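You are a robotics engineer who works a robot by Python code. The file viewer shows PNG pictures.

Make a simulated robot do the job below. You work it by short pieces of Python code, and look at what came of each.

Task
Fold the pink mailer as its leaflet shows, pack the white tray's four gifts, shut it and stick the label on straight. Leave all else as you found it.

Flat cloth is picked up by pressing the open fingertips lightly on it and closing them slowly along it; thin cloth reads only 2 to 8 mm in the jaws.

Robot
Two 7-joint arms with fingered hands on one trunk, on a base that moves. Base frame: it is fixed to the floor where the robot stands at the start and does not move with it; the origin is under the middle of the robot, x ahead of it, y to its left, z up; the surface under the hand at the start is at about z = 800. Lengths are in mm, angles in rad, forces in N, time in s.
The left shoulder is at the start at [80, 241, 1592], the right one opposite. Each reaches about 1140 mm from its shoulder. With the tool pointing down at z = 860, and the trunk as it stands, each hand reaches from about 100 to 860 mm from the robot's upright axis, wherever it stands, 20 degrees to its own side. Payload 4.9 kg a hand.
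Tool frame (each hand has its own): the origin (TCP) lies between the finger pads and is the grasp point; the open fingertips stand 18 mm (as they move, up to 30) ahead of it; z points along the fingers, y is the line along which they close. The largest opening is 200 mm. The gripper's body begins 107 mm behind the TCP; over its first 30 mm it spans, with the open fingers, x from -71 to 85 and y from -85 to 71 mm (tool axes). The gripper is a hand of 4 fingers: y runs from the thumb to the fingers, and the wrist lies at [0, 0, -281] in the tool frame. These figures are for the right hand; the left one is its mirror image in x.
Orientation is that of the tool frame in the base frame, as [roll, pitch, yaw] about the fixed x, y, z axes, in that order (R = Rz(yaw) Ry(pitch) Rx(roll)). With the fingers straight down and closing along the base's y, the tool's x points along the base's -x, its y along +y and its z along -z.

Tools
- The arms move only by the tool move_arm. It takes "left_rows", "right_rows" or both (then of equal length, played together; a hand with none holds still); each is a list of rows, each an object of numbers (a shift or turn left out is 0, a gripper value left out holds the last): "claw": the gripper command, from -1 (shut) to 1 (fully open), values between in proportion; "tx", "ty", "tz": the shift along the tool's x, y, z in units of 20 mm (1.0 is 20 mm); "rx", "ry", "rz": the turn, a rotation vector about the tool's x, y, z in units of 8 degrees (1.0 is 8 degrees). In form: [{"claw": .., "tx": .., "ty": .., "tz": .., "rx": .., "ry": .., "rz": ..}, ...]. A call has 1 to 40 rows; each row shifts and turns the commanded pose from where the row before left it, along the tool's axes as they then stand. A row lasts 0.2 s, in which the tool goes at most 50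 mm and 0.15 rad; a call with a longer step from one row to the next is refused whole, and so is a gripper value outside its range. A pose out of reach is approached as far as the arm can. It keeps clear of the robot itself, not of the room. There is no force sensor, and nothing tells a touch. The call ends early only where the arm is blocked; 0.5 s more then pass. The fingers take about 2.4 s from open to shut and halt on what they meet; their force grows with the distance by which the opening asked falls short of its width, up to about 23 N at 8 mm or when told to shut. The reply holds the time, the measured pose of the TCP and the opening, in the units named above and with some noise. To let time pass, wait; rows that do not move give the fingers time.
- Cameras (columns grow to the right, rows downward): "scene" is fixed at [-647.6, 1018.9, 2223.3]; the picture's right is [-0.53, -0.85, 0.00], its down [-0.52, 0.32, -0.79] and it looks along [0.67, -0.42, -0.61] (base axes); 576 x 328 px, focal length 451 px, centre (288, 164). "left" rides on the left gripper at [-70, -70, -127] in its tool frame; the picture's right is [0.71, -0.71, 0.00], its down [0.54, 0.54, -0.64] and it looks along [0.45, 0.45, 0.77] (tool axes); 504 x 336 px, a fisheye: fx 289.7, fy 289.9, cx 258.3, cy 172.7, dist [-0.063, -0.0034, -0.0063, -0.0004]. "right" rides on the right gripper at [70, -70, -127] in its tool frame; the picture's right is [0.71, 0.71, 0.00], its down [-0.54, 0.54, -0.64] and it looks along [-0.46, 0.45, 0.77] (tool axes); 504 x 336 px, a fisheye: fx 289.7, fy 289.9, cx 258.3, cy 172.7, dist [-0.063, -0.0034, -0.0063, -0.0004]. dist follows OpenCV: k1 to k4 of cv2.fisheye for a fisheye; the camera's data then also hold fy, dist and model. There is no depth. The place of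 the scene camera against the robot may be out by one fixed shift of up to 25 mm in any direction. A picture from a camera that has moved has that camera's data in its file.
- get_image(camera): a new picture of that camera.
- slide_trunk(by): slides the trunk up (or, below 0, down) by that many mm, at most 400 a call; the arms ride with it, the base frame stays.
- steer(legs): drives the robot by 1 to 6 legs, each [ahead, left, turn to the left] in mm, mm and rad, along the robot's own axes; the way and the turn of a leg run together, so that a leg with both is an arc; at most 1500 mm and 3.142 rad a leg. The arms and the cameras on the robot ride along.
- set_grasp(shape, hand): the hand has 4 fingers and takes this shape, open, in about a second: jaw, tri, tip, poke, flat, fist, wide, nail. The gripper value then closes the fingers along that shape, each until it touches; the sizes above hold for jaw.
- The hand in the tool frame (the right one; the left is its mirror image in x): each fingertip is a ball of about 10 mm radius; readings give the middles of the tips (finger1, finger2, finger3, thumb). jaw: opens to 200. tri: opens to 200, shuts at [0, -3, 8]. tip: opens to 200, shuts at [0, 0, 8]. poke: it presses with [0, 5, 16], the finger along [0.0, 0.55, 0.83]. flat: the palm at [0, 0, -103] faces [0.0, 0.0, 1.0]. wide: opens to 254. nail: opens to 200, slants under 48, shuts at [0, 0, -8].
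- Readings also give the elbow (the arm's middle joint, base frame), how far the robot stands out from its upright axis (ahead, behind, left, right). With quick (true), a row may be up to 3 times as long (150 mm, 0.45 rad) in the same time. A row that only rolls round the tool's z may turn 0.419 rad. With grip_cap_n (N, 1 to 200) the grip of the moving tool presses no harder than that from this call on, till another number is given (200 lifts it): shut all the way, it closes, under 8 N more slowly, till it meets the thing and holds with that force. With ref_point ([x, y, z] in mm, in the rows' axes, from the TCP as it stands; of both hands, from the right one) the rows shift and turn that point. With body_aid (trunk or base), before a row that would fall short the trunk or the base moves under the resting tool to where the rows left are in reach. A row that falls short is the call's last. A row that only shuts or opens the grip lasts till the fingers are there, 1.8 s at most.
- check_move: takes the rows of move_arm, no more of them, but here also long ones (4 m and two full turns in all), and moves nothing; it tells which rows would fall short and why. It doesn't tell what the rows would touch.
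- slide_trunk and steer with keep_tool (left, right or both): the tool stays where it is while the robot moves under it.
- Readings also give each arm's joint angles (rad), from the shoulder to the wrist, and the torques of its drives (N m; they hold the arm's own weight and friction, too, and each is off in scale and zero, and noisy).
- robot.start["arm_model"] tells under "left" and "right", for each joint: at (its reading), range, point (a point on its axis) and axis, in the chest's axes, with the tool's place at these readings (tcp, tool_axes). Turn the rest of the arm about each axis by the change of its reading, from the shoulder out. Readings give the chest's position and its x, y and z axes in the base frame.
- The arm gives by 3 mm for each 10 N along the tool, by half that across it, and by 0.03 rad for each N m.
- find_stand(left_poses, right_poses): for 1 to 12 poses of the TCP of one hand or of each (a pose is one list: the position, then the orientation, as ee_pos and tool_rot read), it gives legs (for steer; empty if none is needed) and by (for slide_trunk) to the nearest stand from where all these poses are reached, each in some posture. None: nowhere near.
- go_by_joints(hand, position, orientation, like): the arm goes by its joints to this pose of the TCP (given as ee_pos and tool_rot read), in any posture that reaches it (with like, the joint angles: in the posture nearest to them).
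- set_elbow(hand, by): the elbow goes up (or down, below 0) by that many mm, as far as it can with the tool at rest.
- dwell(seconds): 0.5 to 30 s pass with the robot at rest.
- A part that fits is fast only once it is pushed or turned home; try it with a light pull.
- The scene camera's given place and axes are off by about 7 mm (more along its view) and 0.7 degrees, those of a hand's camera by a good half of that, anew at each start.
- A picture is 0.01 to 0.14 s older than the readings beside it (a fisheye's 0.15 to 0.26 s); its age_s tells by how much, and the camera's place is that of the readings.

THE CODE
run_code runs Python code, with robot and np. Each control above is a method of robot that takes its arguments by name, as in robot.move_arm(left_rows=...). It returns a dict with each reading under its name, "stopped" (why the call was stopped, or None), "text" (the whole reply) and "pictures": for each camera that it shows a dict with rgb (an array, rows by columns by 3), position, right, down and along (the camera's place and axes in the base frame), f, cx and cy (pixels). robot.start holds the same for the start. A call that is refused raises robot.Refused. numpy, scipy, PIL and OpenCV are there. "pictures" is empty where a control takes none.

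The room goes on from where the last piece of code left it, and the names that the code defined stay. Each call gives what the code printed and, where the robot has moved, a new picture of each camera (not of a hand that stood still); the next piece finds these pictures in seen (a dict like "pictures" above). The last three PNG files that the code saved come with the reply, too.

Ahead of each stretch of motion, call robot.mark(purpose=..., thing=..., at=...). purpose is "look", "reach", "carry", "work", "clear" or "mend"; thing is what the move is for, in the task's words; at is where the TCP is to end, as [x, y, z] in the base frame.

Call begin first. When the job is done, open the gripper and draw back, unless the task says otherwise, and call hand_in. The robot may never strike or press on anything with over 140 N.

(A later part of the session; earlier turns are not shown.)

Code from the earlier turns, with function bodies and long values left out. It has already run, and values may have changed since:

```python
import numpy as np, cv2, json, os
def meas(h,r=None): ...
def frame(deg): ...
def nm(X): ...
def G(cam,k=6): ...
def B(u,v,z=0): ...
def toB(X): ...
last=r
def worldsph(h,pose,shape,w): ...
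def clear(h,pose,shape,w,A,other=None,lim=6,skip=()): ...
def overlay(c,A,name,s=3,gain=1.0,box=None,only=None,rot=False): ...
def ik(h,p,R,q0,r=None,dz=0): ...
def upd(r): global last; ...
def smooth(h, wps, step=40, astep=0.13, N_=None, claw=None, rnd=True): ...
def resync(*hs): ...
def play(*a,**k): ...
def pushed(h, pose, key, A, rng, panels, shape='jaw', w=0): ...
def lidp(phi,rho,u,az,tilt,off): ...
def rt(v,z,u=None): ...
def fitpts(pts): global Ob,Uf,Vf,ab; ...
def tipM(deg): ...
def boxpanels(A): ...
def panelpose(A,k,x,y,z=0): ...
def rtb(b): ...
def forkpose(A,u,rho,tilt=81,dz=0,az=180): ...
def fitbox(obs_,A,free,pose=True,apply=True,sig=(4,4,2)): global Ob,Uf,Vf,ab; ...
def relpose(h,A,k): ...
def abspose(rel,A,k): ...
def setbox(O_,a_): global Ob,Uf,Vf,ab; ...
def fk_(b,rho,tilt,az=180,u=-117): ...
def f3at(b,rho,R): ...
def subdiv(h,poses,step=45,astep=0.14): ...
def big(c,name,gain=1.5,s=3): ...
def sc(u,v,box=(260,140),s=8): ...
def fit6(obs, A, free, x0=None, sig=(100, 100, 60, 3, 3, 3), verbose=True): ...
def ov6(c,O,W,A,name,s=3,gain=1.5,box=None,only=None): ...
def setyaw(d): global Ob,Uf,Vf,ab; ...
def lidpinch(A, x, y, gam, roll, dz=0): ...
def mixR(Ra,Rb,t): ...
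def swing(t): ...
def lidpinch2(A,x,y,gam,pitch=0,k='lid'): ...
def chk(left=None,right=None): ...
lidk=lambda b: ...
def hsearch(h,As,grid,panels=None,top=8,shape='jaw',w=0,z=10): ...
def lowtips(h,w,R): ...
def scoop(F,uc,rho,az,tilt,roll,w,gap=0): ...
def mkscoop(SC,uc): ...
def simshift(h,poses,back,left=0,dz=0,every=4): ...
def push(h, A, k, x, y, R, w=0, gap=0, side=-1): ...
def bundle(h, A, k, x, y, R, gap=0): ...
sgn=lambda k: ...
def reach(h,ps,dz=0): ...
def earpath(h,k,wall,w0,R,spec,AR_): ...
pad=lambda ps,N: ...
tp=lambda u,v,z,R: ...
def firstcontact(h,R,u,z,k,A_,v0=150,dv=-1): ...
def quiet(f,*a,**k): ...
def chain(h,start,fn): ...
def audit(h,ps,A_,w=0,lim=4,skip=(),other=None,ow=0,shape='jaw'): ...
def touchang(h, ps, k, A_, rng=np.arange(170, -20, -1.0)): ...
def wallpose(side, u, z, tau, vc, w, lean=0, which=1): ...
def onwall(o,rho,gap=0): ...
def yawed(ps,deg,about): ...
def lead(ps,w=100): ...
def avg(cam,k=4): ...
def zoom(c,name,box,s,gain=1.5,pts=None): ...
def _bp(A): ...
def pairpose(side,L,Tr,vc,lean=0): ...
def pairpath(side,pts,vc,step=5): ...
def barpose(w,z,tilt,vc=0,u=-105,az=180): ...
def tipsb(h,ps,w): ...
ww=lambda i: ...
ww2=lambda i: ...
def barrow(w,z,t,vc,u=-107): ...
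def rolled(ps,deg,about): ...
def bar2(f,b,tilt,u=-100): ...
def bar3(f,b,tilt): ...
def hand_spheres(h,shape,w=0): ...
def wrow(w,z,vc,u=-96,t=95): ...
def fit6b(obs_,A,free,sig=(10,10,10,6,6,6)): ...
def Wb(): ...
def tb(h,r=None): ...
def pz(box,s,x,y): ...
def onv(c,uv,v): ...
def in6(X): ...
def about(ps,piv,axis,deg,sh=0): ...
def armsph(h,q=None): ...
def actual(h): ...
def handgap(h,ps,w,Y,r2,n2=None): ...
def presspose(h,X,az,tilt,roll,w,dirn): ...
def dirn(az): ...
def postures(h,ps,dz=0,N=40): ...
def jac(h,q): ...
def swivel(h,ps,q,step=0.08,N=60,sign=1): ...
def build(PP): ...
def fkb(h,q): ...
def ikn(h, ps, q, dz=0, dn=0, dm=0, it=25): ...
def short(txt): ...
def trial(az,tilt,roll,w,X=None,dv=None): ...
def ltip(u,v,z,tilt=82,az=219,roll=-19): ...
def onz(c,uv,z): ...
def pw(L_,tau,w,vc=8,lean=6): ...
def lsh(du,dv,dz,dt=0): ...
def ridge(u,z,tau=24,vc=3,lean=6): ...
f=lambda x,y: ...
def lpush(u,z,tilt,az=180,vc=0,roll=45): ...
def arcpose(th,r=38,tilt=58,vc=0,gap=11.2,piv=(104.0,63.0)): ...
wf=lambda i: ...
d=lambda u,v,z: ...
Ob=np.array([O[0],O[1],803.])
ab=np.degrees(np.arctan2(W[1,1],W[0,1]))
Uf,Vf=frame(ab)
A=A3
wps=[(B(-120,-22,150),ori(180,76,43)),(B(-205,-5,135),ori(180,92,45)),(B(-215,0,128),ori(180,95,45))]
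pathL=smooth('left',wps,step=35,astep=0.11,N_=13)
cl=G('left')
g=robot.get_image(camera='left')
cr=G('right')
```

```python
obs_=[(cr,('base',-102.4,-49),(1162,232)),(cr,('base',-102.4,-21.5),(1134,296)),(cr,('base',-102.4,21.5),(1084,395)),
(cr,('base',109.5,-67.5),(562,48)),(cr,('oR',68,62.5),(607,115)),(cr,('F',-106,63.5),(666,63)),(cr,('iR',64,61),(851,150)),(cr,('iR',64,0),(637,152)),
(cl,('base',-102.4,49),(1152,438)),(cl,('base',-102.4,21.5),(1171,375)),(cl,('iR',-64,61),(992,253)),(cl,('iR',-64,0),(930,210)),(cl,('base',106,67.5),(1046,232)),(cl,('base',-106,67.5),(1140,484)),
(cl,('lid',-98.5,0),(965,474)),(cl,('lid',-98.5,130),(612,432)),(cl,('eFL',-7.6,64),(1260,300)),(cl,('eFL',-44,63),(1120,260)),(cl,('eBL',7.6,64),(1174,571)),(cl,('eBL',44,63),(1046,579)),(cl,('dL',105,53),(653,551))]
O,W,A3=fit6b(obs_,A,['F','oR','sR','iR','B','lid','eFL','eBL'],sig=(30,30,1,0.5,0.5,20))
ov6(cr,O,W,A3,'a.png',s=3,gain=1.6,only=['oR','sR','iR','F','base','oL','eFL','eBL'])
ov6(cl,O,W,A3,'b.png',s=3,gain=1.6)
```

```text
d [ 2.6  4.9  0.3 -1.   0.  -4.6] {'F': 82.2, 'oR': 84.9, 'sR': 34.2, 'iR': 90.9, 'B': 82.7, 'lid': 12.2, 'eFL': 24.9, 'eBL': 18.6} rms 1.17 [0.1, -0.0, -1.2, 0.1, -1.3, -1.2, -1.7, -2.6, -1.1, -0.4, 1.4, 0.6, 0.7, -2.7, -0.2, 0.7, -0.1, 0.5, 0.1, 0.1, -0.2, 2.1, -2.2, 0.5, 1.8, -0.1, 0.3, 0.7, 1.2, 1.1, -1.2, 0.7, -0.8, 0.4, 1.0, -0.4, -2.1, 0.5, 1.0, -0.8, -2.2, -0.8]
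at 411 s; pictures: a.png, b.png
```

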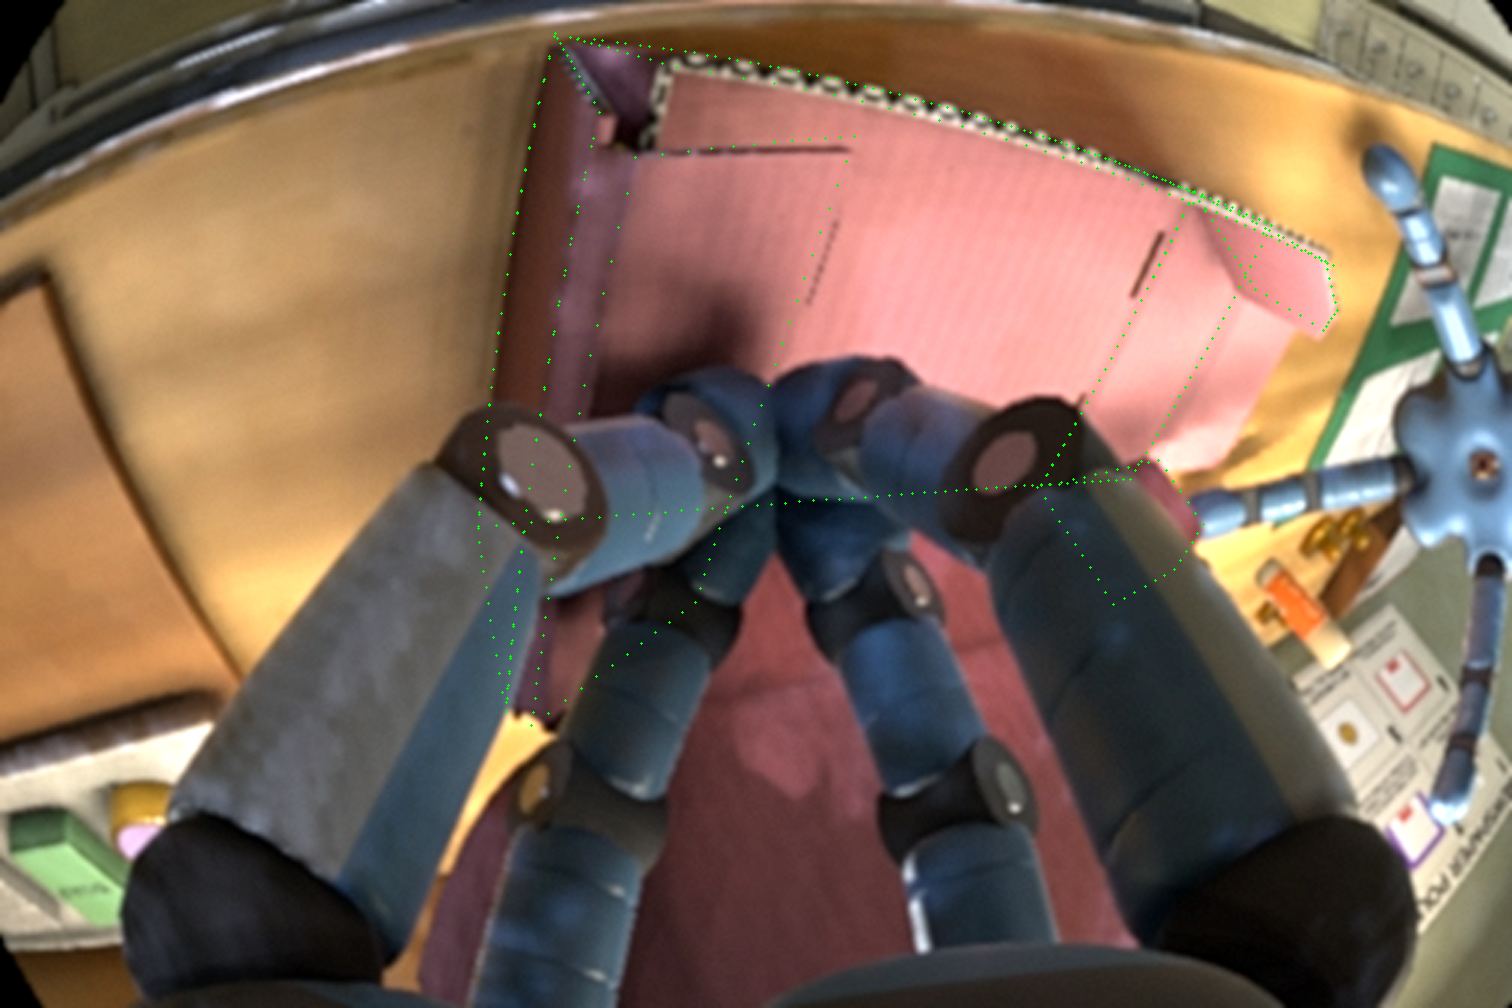

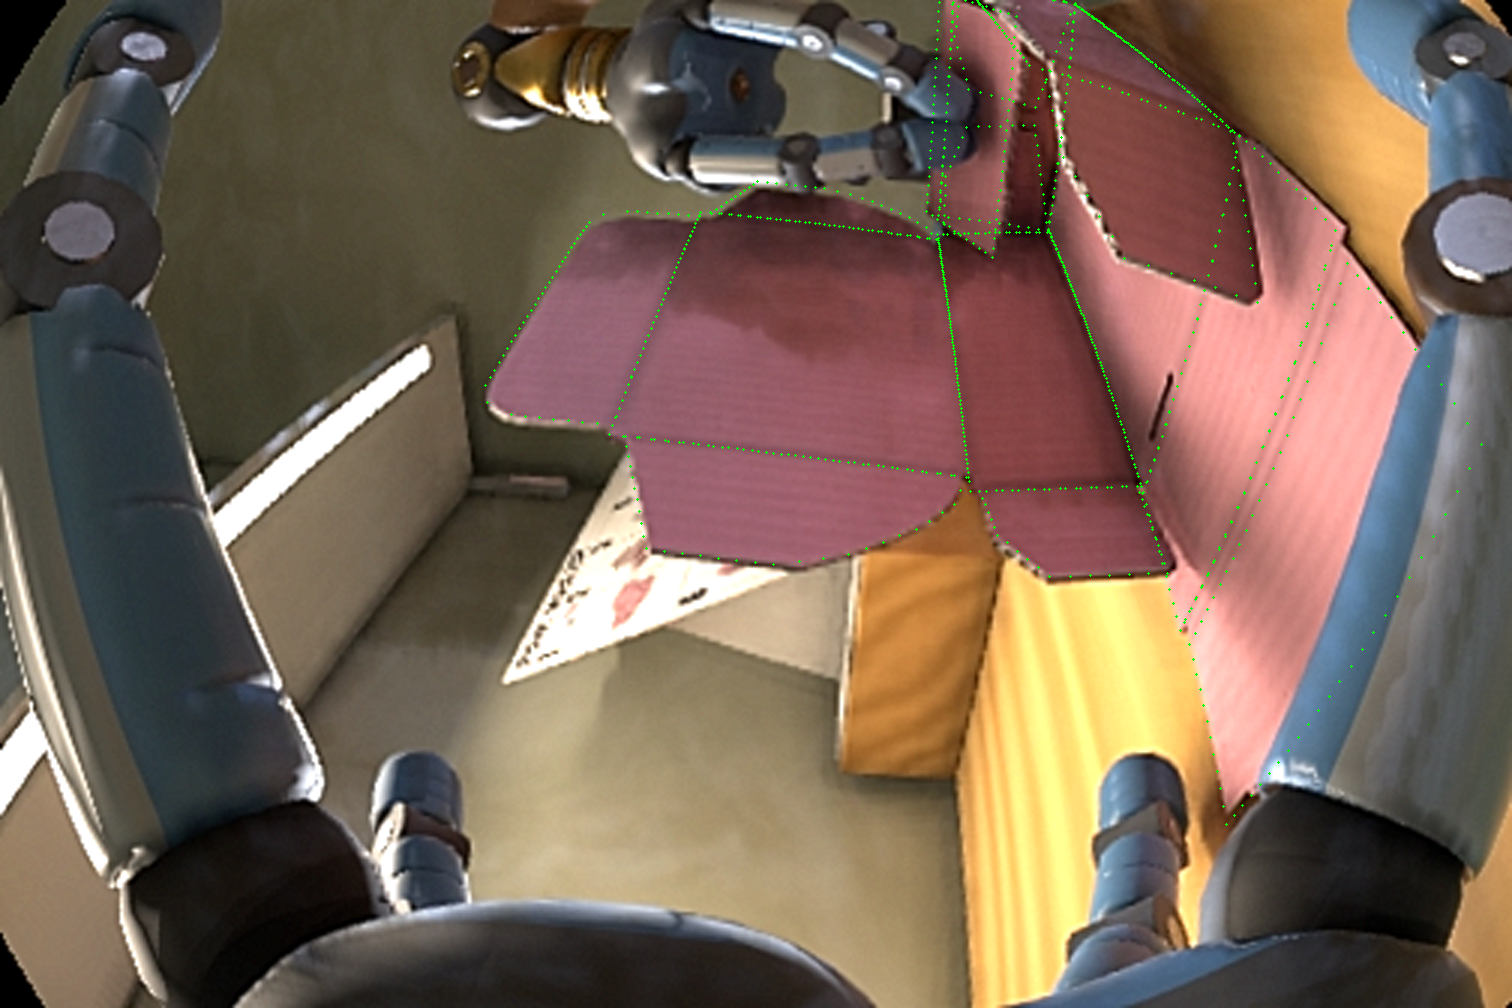

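```python
def setbox(O,W,A3):
    global Ob,ab,Uf,Vf,A
    Ob=np.array([O[0],O[1],803.]); ab=np.degrees(np.arctan2(W[1,1],W[0,1])); Uf,Vf=frame(ab); A=A3
    print('box',nm(Ob).round(1),round(ab,1))
setbox(O,W,A3); print(tb('left'),tb('right'))
b0=barpose(254,46,95,0,-97)
pathL=smooth('left',[(barpose(254,38,95,1,-170)),b0],step=25,astep=0.1)
for w_ in (236,222,212,205,199): pathL.append(barpose(w_,46,95,0,-97)+(w_/127-1,))
pathL+= [pathL[-1][:2]]*2
for i,q in enumerate(pathL): print(i,toB(q[0]).round(),clear('left',q[:2],'wide',254 if len(q)<3 and i<7 else int(round((q[2]+1)*127)) if len(q)>2 else 199,A,lim=8)[:3])
print(short(chk(left=pathL)))
for z in (85,64): 
    q,e,ea,pts=ik('right',*ridge(105,z),last['right_joint angles']); print(q.round(2),e,ea)
```

```text
box [636.7 -98.7 803. ] 1.3
[[-226.7 -114.1  217.6]
 [-239.4   80.   213.7]
 [-221.3   79.6   19.5]
 [-210.1 -115.    22.8]] [[ 64.5 -10.1  69.1]
 [ 59.9   3.3  68.6]
 [ 71.8   7.8  63.4]
 [ 76.5  -4.8  62.7]]
0 [-193.   -5.  129.] []
1 [-171.    1.  135.] []
2 [-147.    1.  139.] []
3 [-122.    1.  142.] []
4 [-96.   0. 143.] [('eBL', 'f3m', 3), ('F', 'thd', 4), ('eFL', 'thm', 4)]
5 [-103.    0.  136.] [('F', 'thd', 0), ('eFL', 'thd', 0), ('eBL', 'f3m', 0)]
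6 [-108.   -0.  131.] [('eBL', 'f3m', -4), ('F', 'thd', -3), ('eFL', 'thd', -3)]
7 [-110.    0.  127.] [('F', 'thd', -5), ('eFL', 'thd', -5), ('B', 'f3d', -5)]
8 [-111.   -0.  125.] [('F', 'thd', -7), ('F', 'thtip', -7), ('eFL', 'thd', -7)]
9 [-112.    0.  122.] [('F', 'thd', -9), ('F', 'thtip', -9), ('B', 'f3d', -9)]
10 [-112.    0.  122.] [('F', 'thd', -9), ('F', 'thtip', -9), ('B', 'f3d', -9)]
11 [-112.    0.  122.] [('F', 'thd', -9), ('F', 'thtip', -9), ('B', 'f3d', -9)]
every row is in reach
[-1.06  0.02  1.06  2.07  0.39 -1.86 -0.43] 0.00010311374703421328 2.061213407411842e-05
[-1.07 -0.02  1.06  2.03  0.41 -1.8  -0.42] 0.00015923774983194958 3.619360621623969e-05
at 411 s; pictures: scene
```

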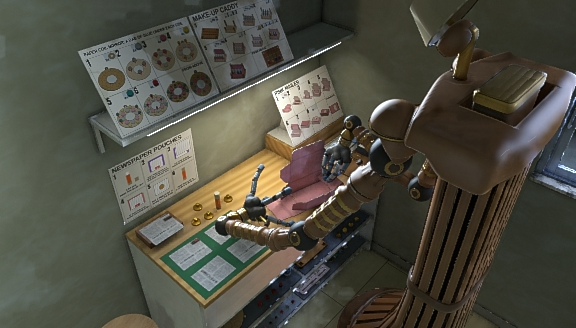

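```python
pathL=smooth('left',[(barpose(254,30,95,0,-185)),barpose(254,32,95,0,-101)],step=24,astep=0.1)
for w_,z in ((238,35),(224,39),(213,42),(205,43),(199,43)): pathL.append(barpose(w_,z,95,0,-97)+(w_/127-1,))
pathL+= [pathL[-1][:2]]*2
robot.mark(purpose='work',thing='pink mailer: hold the front and back walls upright',at=[float(x) for x in pathL[-1][0]])
r=play(left=pathL); print(tb('left'),tb('right'))
cl=G('left'); cr=G('right'); zoom(cl,'a.png',(0,0,504,336),3,1.6); zoom(cr,'b.png',(0,0,504,336),3,1.6)
```

```text
>> left joints allow a turn about the tool's z of: [1.92, -4.189]
left [637.6 179.5 922.5] err [-0.4 -1.6  0.1] [-0.   0.4  0.2] w 183.8 wide q [ 0.64  0.47 -0.85  0.96  1.97 -1.76 -1.05]
right [641.7  -4.3 876.9] err [ 1.   2.  -0.2] [-0.2  0.2  0.2] w 0.0 jaw q [-1.    0.12  1.02  1.96  0.35 -1.92 -0.72]
t 414.4 stopped None
[[-104.   -70.9  191.7]
 [-105.6   71.1  191.1]
 [ -93.5   70.2   48.8]
 [ -94.   -73.4   48.4]] [[64.7 -9.8 68.8]
 [60.1  3.6 68.3]
 [72.   8.1 63.1]
 [76.7 -4.5 62.4]]
at 415 s; pictures: scene, left, a.png, b.png
```

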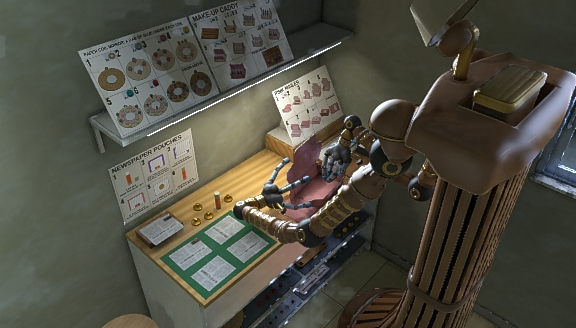

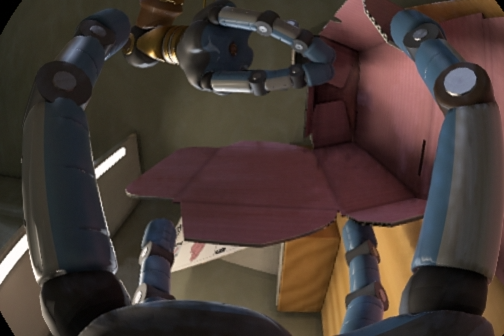

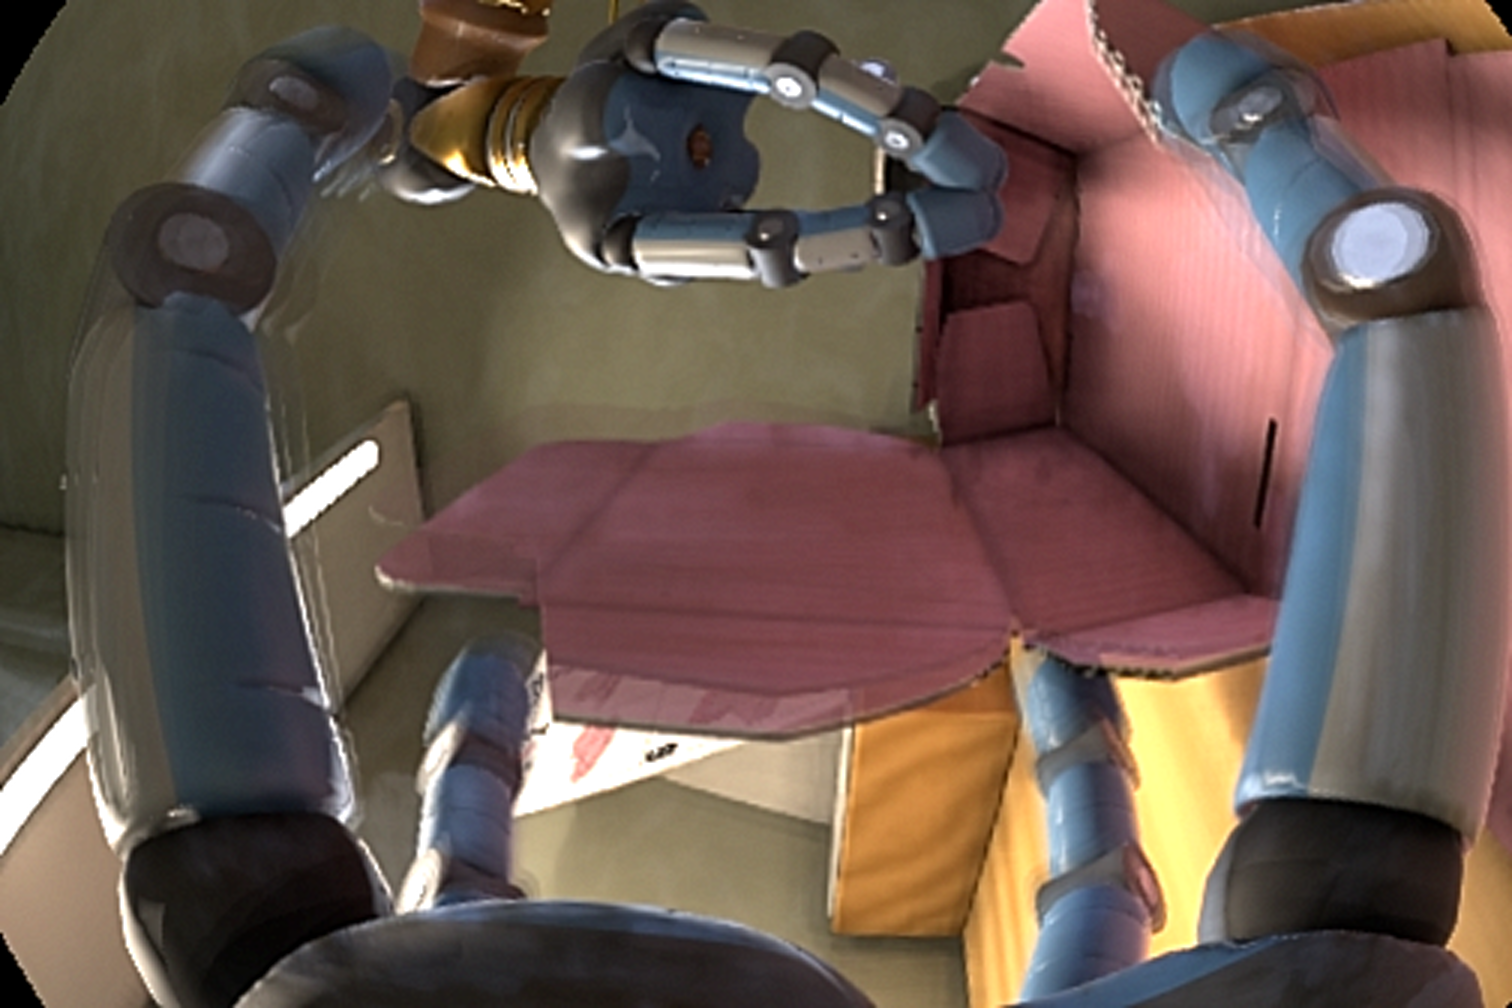

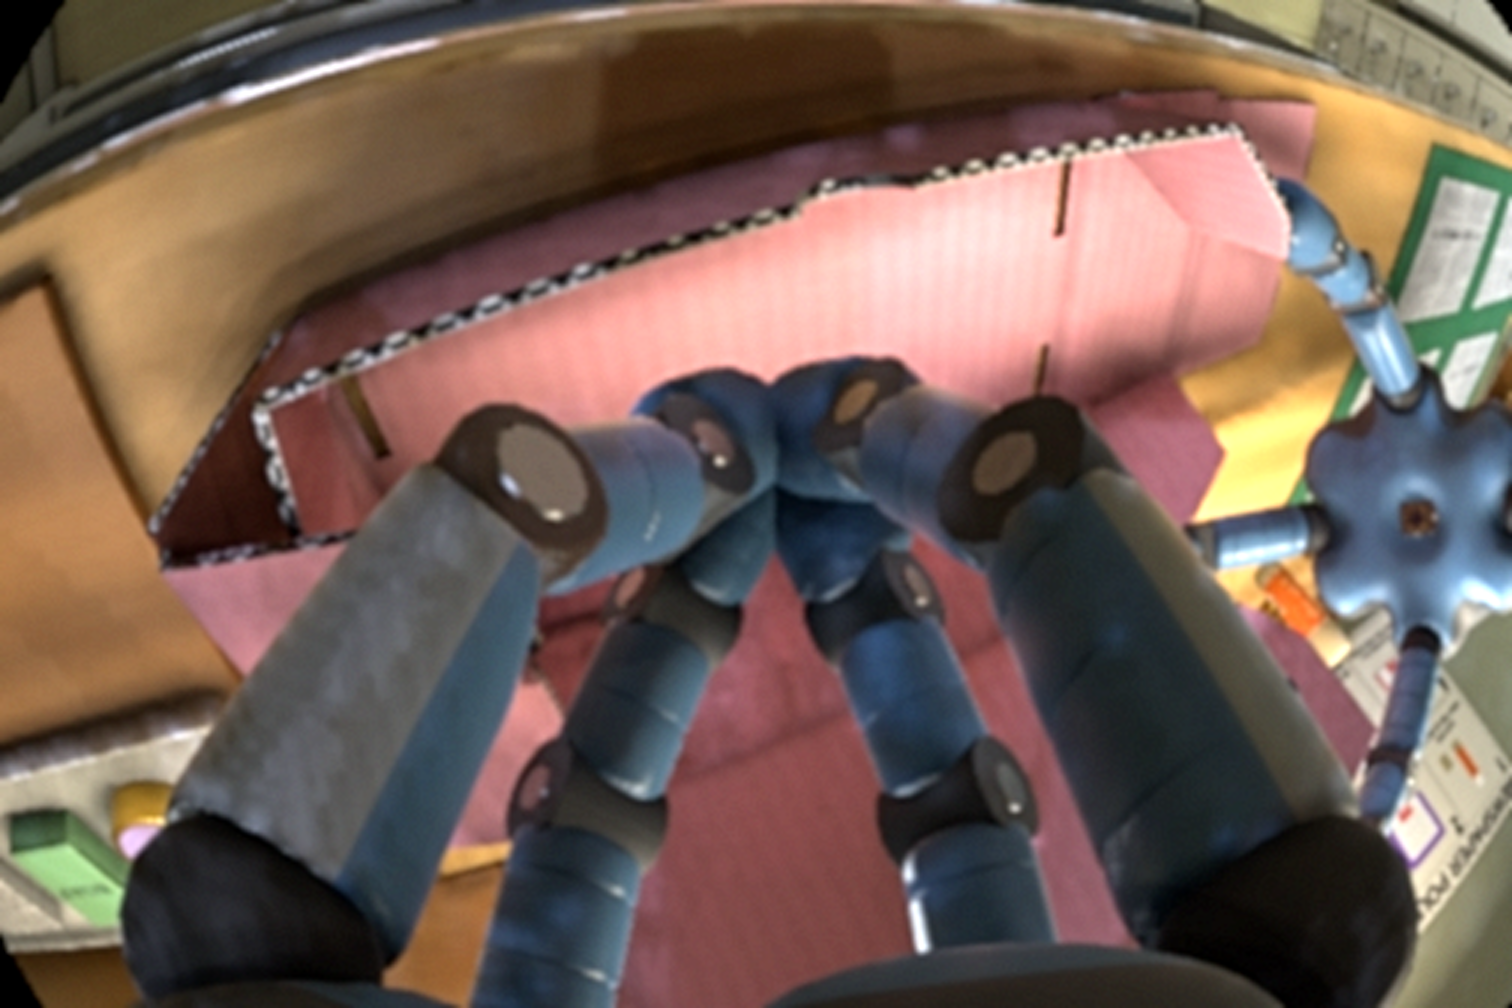

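```python
upd(robot.dwell(seconds=0.5)); print(tb('left'),tb('right'),last['left_grip_width'])
cl=G('left'); cr=G('right'); cs=G('scene'); zoom(cl,'a.png',(0,0,504,336),3,1.6); zoom(cr,'b.png',(0,0,504,336),3,1.6); zoom(cs,'c.png',(240,110,400,260),6,1.3)
```

```text
[[-108.7  -77.1  197.3]
 [-109.6   77.6  197.6]
 [ -95.1   76.3   43.2]
 [ -94.   -78.5   44.4]] [[64.7 -9.8 68.8]
 [60.1  3.6 68.3]
 [72.   8.1 63.1]
 [76.7 -4.5 62.4]] 199.0
at 415 s; pictures: scene, a.png, b.png, c.png
```

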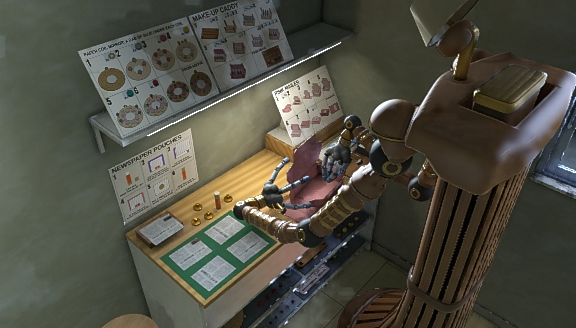

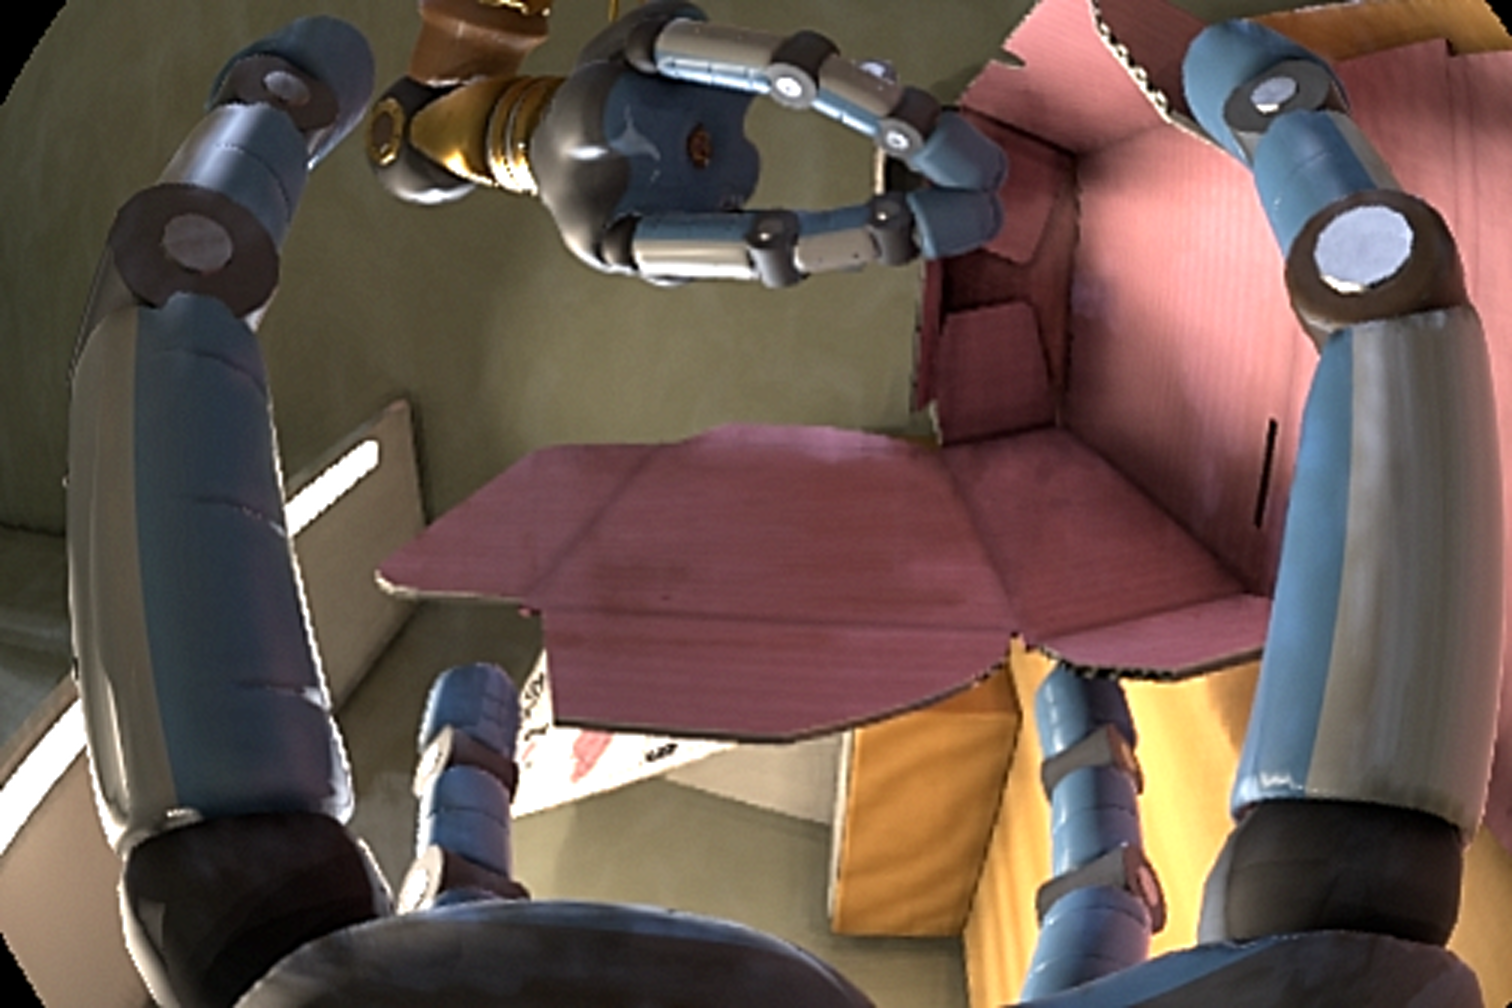

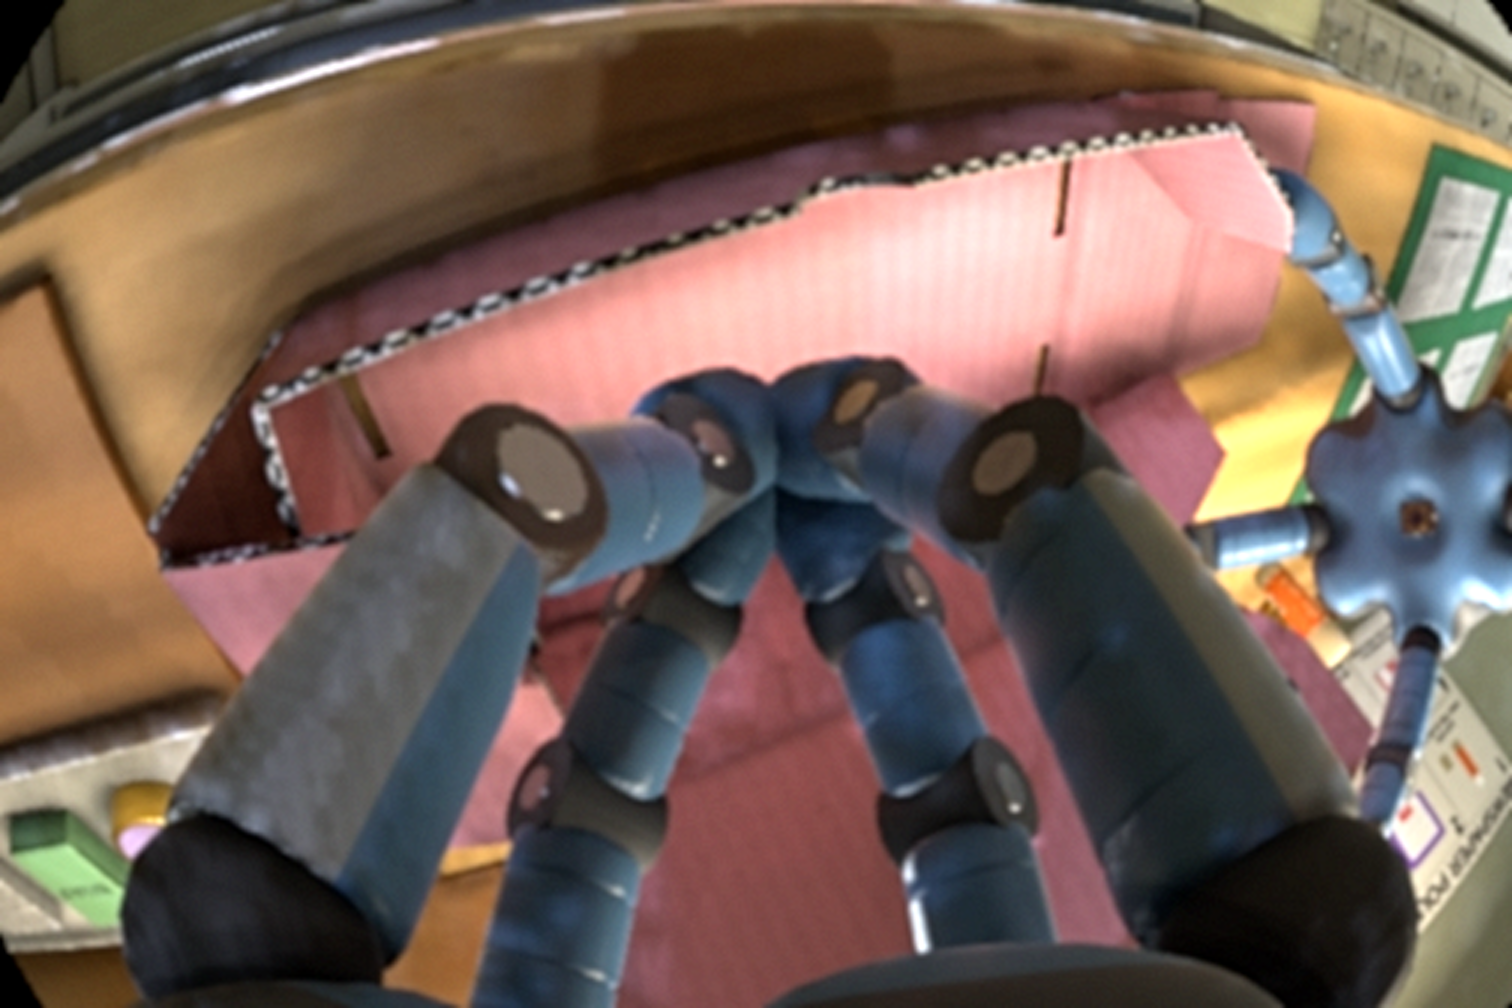

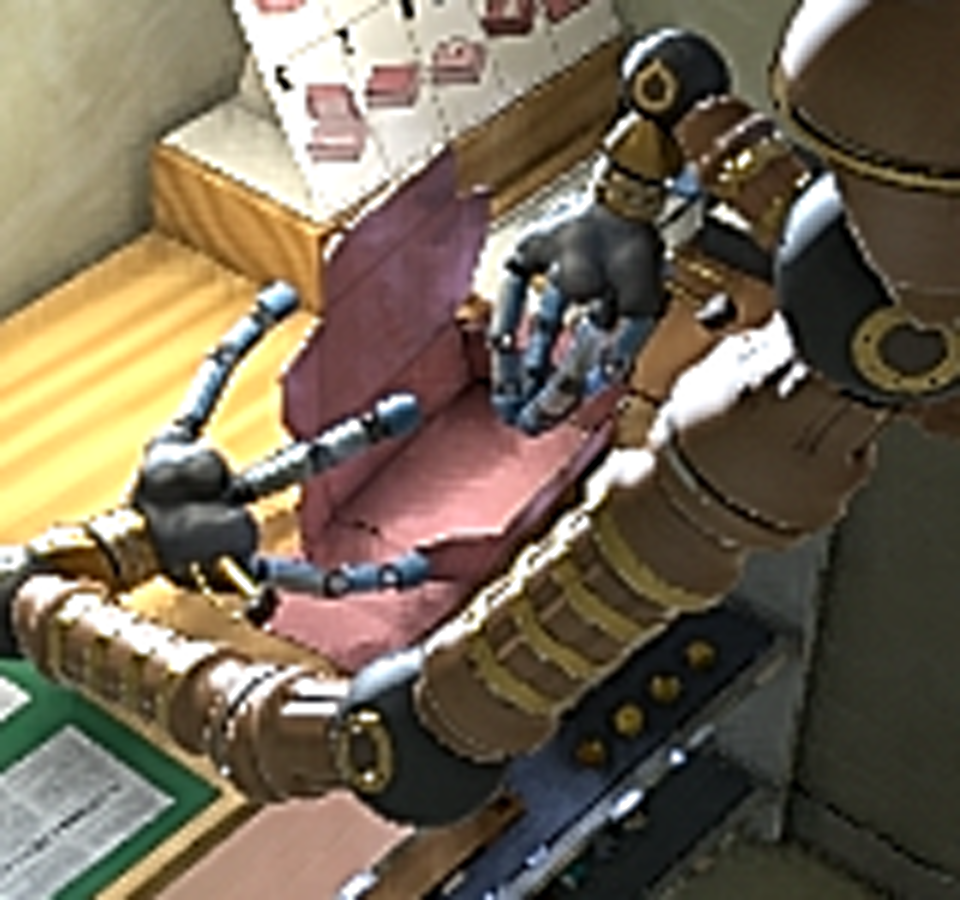

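```python
obs_=[(cr,('base',-102.4,-21.5),(1059,234)),(cr,('base',-102.4,21.5),(1045,346)),(cr,('base',102.4,-21.5),(382,456)),
(cr,('F',-106,63.5),(262,409)),(cr,('oR',68,62.5),(154,531)),(cr,('iR',64,0),(166,568)),(cr,('base',109.5,-67.5),(300,312)),
(cl,('base',-102.4,49),(1259,525)),(cl,('base',-102.4,21.5),(1273,421)),(cl,('base',106,67.5),(1063,426)),(cl,('base',106,-67.5),(1080,157)),(cl,('B',106,63.5),(941,447)),
(cl,('lid',-98.5,0),(1015,632)),(cl,('lid',-98.5,130),(527,605)),(cl,('dL',105,53),(555,723)),(cl,('eBL',44,63),(1172,678)),(cr,('eFL',-44,63),(1290,215)),(cr,('eFL',-7.6,64),(1190,222)),(cr,('F',106,63.5),(1068,150))]
Ob0,ab0=Ob.copy(),ab
Ob=Ob+Uf*55+Vf*15; ab=ab+28; Uf,Vf=frame(ab)
O,W,A3=fit6b(obs_[:-3],dict(A,oR=60,eBL=40),['F','oR','sR','B','lid','eBL'],sig=(40,40,1,0.5,0.5,20))
ov6(cr,O,W,A3,'a.png',s=3,gain=1.6,only=['oR','sR','iR','F','base','oL','eFL','eBL','eFR'])
ov6(cl,O,W,A3,'b.png',s=3,gain=1.6)
```

```text
d [-15.9  14.8  -1.2  -0.8   0.1  -6. ] {'F': 74.5, 'oR': 61.3, 'sR': 42.2, 'B': 77.6, 'lid': 12.3, 'eBL': 18.5} rms 1.17 [-0.6, -0.2, -1.2, -1.7, 0.3, -1.5, -1.1, 0.5, -0.2, -0.6, 0.2, 0.4, -2.3, 1.0, -0.5, 1.6, 0.2, 1.4, 1.2, 1.0, 0.3, -2.7, -1.2, 0.6, 0.5, 0.8, -2.2, 0.9, -2.1, -0.7, 0.2, -0.0]
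at 415 s; pictures: a.png, b.png
```

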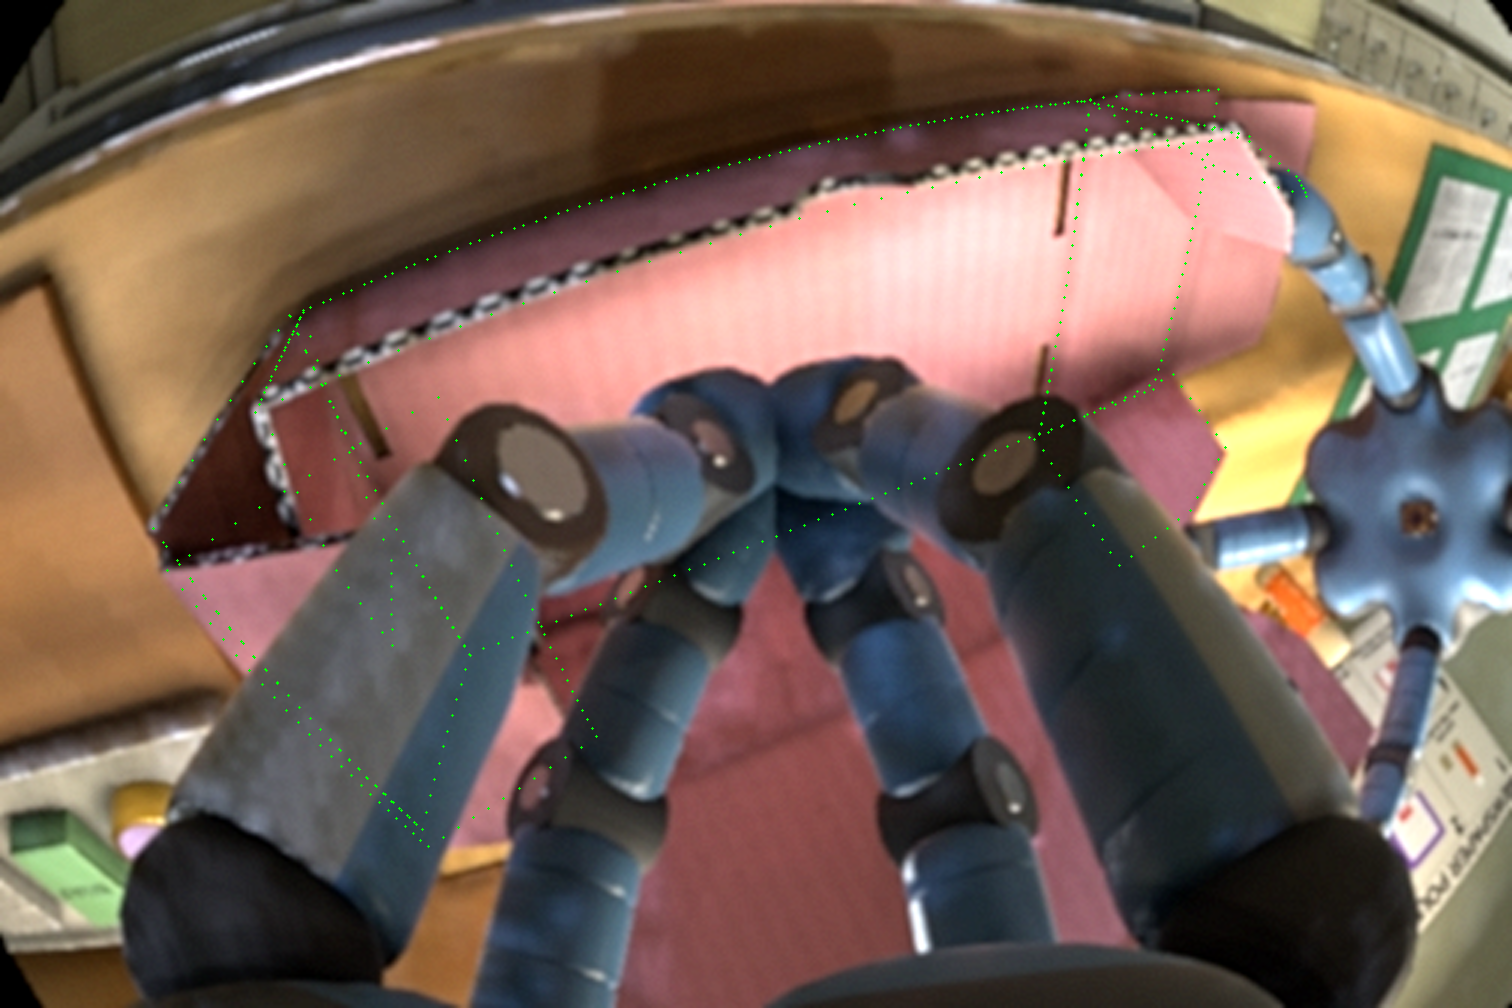

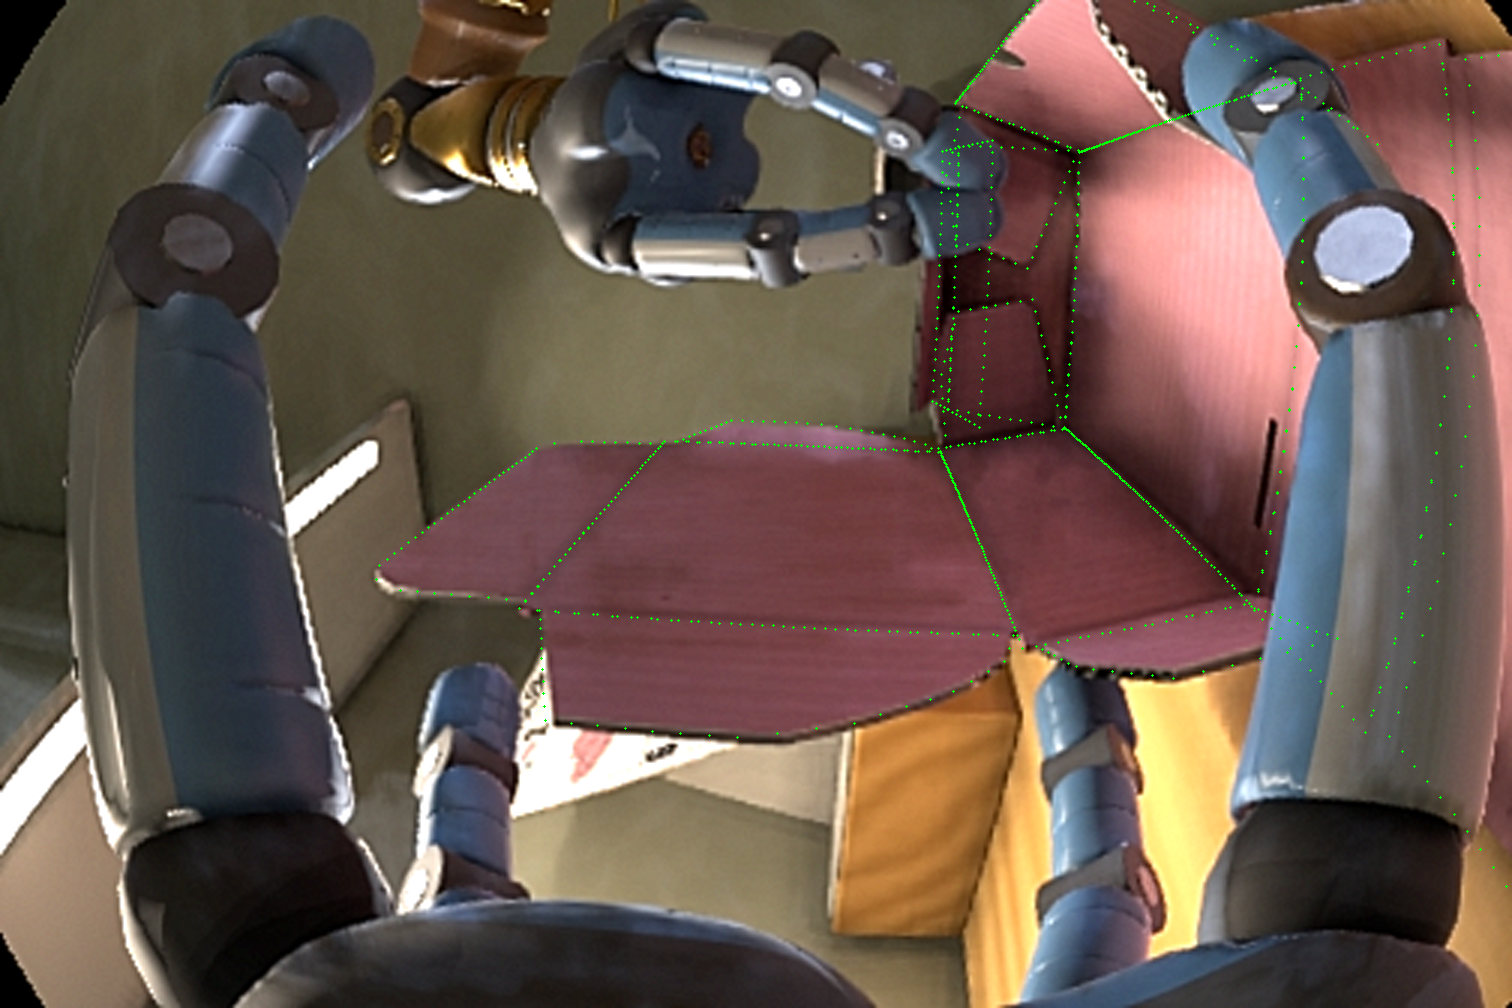

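```python
obs2=obs_+[(cl,('iR',-64,61),(914,410))]
O,W,A3=fit6b(obs2,dict(A3,iR=70,eFL=45),['F','oR','sR','iR','B','lid','eBL','eFL'],sig=(40,40,1,0.5,0.5,20))
setbox(O,W,A3); print(tb('left'),tb('right'))
print(clear('left',meas('left'),'wide',199,A,lim=15)[:6]); print(clear('right',meas('right'),'jaw',0,A,lim=15)[:6])
Asq=dict(A,F=90,B=90,oR=90,sR=85,iR=80)
for tau in (10,16,24):
  for vc,lean in ((0,0),(0,6),(-20,0),(-20,6),(-35,0)):
    ps=ridge(102,74,tau,vc,lean); q,e,ea,pts=ik('right',*ps,last['right_joint angles'])
    Y,r2,n2=worldsph('right',ps,'jaw',0)
    print(tau,vc,lean,q.round(2),round(e,1),clear('right',ps,'jaw',0,Asq,lim=4,skip=('sR','iR','oR','eFR','eBR'))[:2],handgap('left',lpush(91,27,58),0,Y,r2,n2))
```

```text
d [-10.2  16.7  -4.7   2.    0.   -5.3] {'F': 75.2, 'oR': 66.2, 'sR': 26.0, 'iR': 76.0, 'B': 76.0, 'lid': 9.8, 'eBL': 15.7, 'eFL': 38.4} rms 6.56 [-7.9, -0.1, -6.8, -0.7, -3.8, 0.4, -5.6, -0.2, -0.3, -2.3, -1.4, -0.9, -6.2, 3.3, -1.9, 1.2, -0.4, 1.7, 0.0, 3.7, 5.2, 2.5, -1.8, 1.8, -0.4, -1.3, -0.5, 1.5, -0.8, -1.8, -0.8, 0.0, -6.2, 3.7, -0.3, -6.1, 35.6, -7.1, -0.7, 5.0]
box [ 651.9 -141.7  803. ] 24.0
[[-174.9  -37.5  197.3]
 [-116.1  105.5  197.6]
 [-103.2   98.8   43.2]
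 [-161.8  -44.5   44.4]] [[ 11.  -42.3  68.8]
 [ 12.  -28.2  68.3]
 [ 24.7 -28.6  63.1]
 [ 24.2 -42.1  62.4]]
[('eFL', 'thtip', -4), ('eFL', 'thd', 1), ('B', 'f3tip', 8), ('eBL', 'f3tip', 8), ('B', 'f3d', 10), ('eBL', 'f3d', 10)]
[('iR', 'f3m', 8), ('iR', 'thm', 11)]
10 0 0 [-0.83  0.41  1.01  1.78 -0.2  -2.01 -1.17] 13.9 [('tuck', 'palm', -20), ('tuck', 'f2p', -7)] (6, 'f2m', 'f2tip')
10 0 6 [-0.82  0.3   0.94  1.87 -0.05 -1.99 -1.09] 0.0 [('tuck', 'palm', -8), ('lid', 'palm', 4)] (6, 'f1m', 'f1tip')
10 -20 0 [-0.87  0.36  1.03  1.84 -0.16 -2.01 -1.15] 20.2 [('tuck', 'palm', -3)] (4, 'f1m', 'f1tip')
10 -20 6 [-0.86  0.24  0.96  1.92 -0.   -2.01 -1.05] 0.0 [] (3, 'f1m', 'f1tip')
10 -35 0 [-0.88  0.31  1.02  1.88 -0.11 -2.01 -1.11] 25.1 [] (4, 'f1m', 'f2tip')
16 0 0 [-0.77  0.41  1.01  1.76 -0.1  -2.01 -1.18] 23.5 [('tuck', 'palm', -13), ('tuck', 'f2p', -7)] (7, 'f2m', 'f2tip')
16 0 6 [-0.78  0.31  0.97  1.84  0.05 -2.01 -1.11] 3.3 [('tuck', 'palm', -1)] (6, 'f1m', 'f1tip')
16 -20 0 [-0.77  0.35  0.98  1.82 -0.02 -2.01 -1.13] 29.9 [] (4, 'f1m', 'f1tip')
16 -20 6 [-0.8   0.25  0.97  1.9   0.1  -2.01 -1.08] 6.9 [] (4, 'f1m', 'f1tip')
16 -35 0 [-0.75  0.29  0.93  1.86  0.04 -2.01 -1.08] 33.5 [] (4, 'f1m', 'f2tip')
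24 0 0 [-0.57  0.36  0.82  1.72  0.15 -2.01 -1.09] 33.3 [('lid', 'f2p', -1), ('dR', 'f2p', -1)] (9, 'f2m', 'f2tip')
24 0 6 [-0.65  0.31  0.9   1.79  0.21 -2.01 -1.11] 12.7 [] (8, 'f1m', 'f1tip')
24 -20 0 [-0.52  0.29  0.74  1.78  0.23 -2.01 -1.03] 36.1 [] (5, 'f1m', 'f1tip')
24 -20 6 [-0.65  0.25  0.88  1.85  0.27 -2.01 -1.07] 14.8 [] (5, 'f1m', 'f1tip')
24 -35 0 [-0.49  0.25  0.7   1.82  0.28 -2.01 -1.  ] 37.7 [] (6, 'f1m', 'f2tip')
at 415 s; pictures: none, as the robot has not moved
```

```python
obs2=obs_[:-1]+[(cl,('iR',-64,61),(914,410))]
O,W,A3=fit6b(obs2,dict(A3,iR=70,eFL=45),['F','oR','sR','iR','B','lid','eBL','eFL'],sig=(40,40,1,0.5,0.5,20))
setbox(O,W,A3); print(tb('left'),tb('right'))
print(clear('left',meas('left'),'wide',199,A,lim=15)[:6]); print(clear('right',meas('right'),'jaw',0,A,lim=15)[:6])
ps=ridge(102,74,12,-5,5)
for q,pts in sorted(postures('right',ps,N=60),key=lambda t:t[1][3][2])[::3]:
    print(q.round(2),nm(pts[3]).round())
```

```text
d [-5.  -2.6 -1.7  0.2 -0.4 -0.6] {'F': 74.3, 'oR': 62.2, 'sR': 31.0, 'iR': 74.8, 'B': 76.2, 'lid': 13.0, 'eBL': 18.4, 'eFL': 40.1} rms 2.08 [-2.0, -1.1, -2.2, -2.3, -0.3, -1.4, -1.7, -1.1, -0.3, -1.5, -1.0, 0.2, -2.9, 0.8, -0.3, 1.1, 0.7, 1.1, -0.3, 0.7, 0.9, -2.6, -2.5, 0.8, 0.7, 0.9, -2.3, 0.8, -1.8, -0.6, 0.7, -0.1, -1.1, 6.2, 4.8, -4.3, -0.5, 4.3]
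box [ 648.6 -137.2  803. ] 23.4
[[-169.6  -36.7  197.3]
 [-112.3  106.9  197.6]
 [ -99.3  100.3   43.2]
 [-156.4  -43.6   44.4]] [[ 16.4 -39.5  68.8]
 [ 17.2 -25.4  68.3]
 [ 29.9 -25.6  63.1]
 [ 29.6 -39.1  62.4]]
[('eFL', 'thtip', -7), ('eFL', 'thd', -3), ('B', 'f3tip', 10), ('eBL', 'f3tip', 11), ('B', 'f3d', 12), ('eBL', 'f3d', 12)]
[('iR', 'f3m', 9), ('iR', 'thm', 10), ('iR', 'thp', 15)]
[-0.12  0.19  0.11  1.87  0.22 -2.   -0.84] [ 253. -293. 1003.]
[ 0.64  0.25 -0.77  1.87  0.41 -1.94 -0.66] [ 257. -363. 1009.]
[ 0.81  0.3  -1.    1.87 -2.65  1.9   2.56] [ 261. -392. 1015.]
[-1.06  0.49  1.36  1.87  2.86  1.98  1.82] [ 274. -131. 1046.]
[ 1.06  0.69 -1.55  1.87 -2.29  1.63  2.91] [ 304. -533. 1091.]
[-1.07  0.97  1.76  1.87 -0.76 -1.73 -1.78] [ 342.   -4. 1174.]
[-1.03  1.13  1.87  1.87 -0.88 -1.6  -1.91] [ 373.   16. 1232.]
[-0.59  1.77  2.48  1.87 -1.34 -0.84 -2.29] [ 515.  -79. 1493.]
[-0.52  1.82  2.57  1.87 -1.38 -0.76 -2.32] [ 526. -104. 1512.]
at 415 s; pictures: none, as the robot has not moved
```

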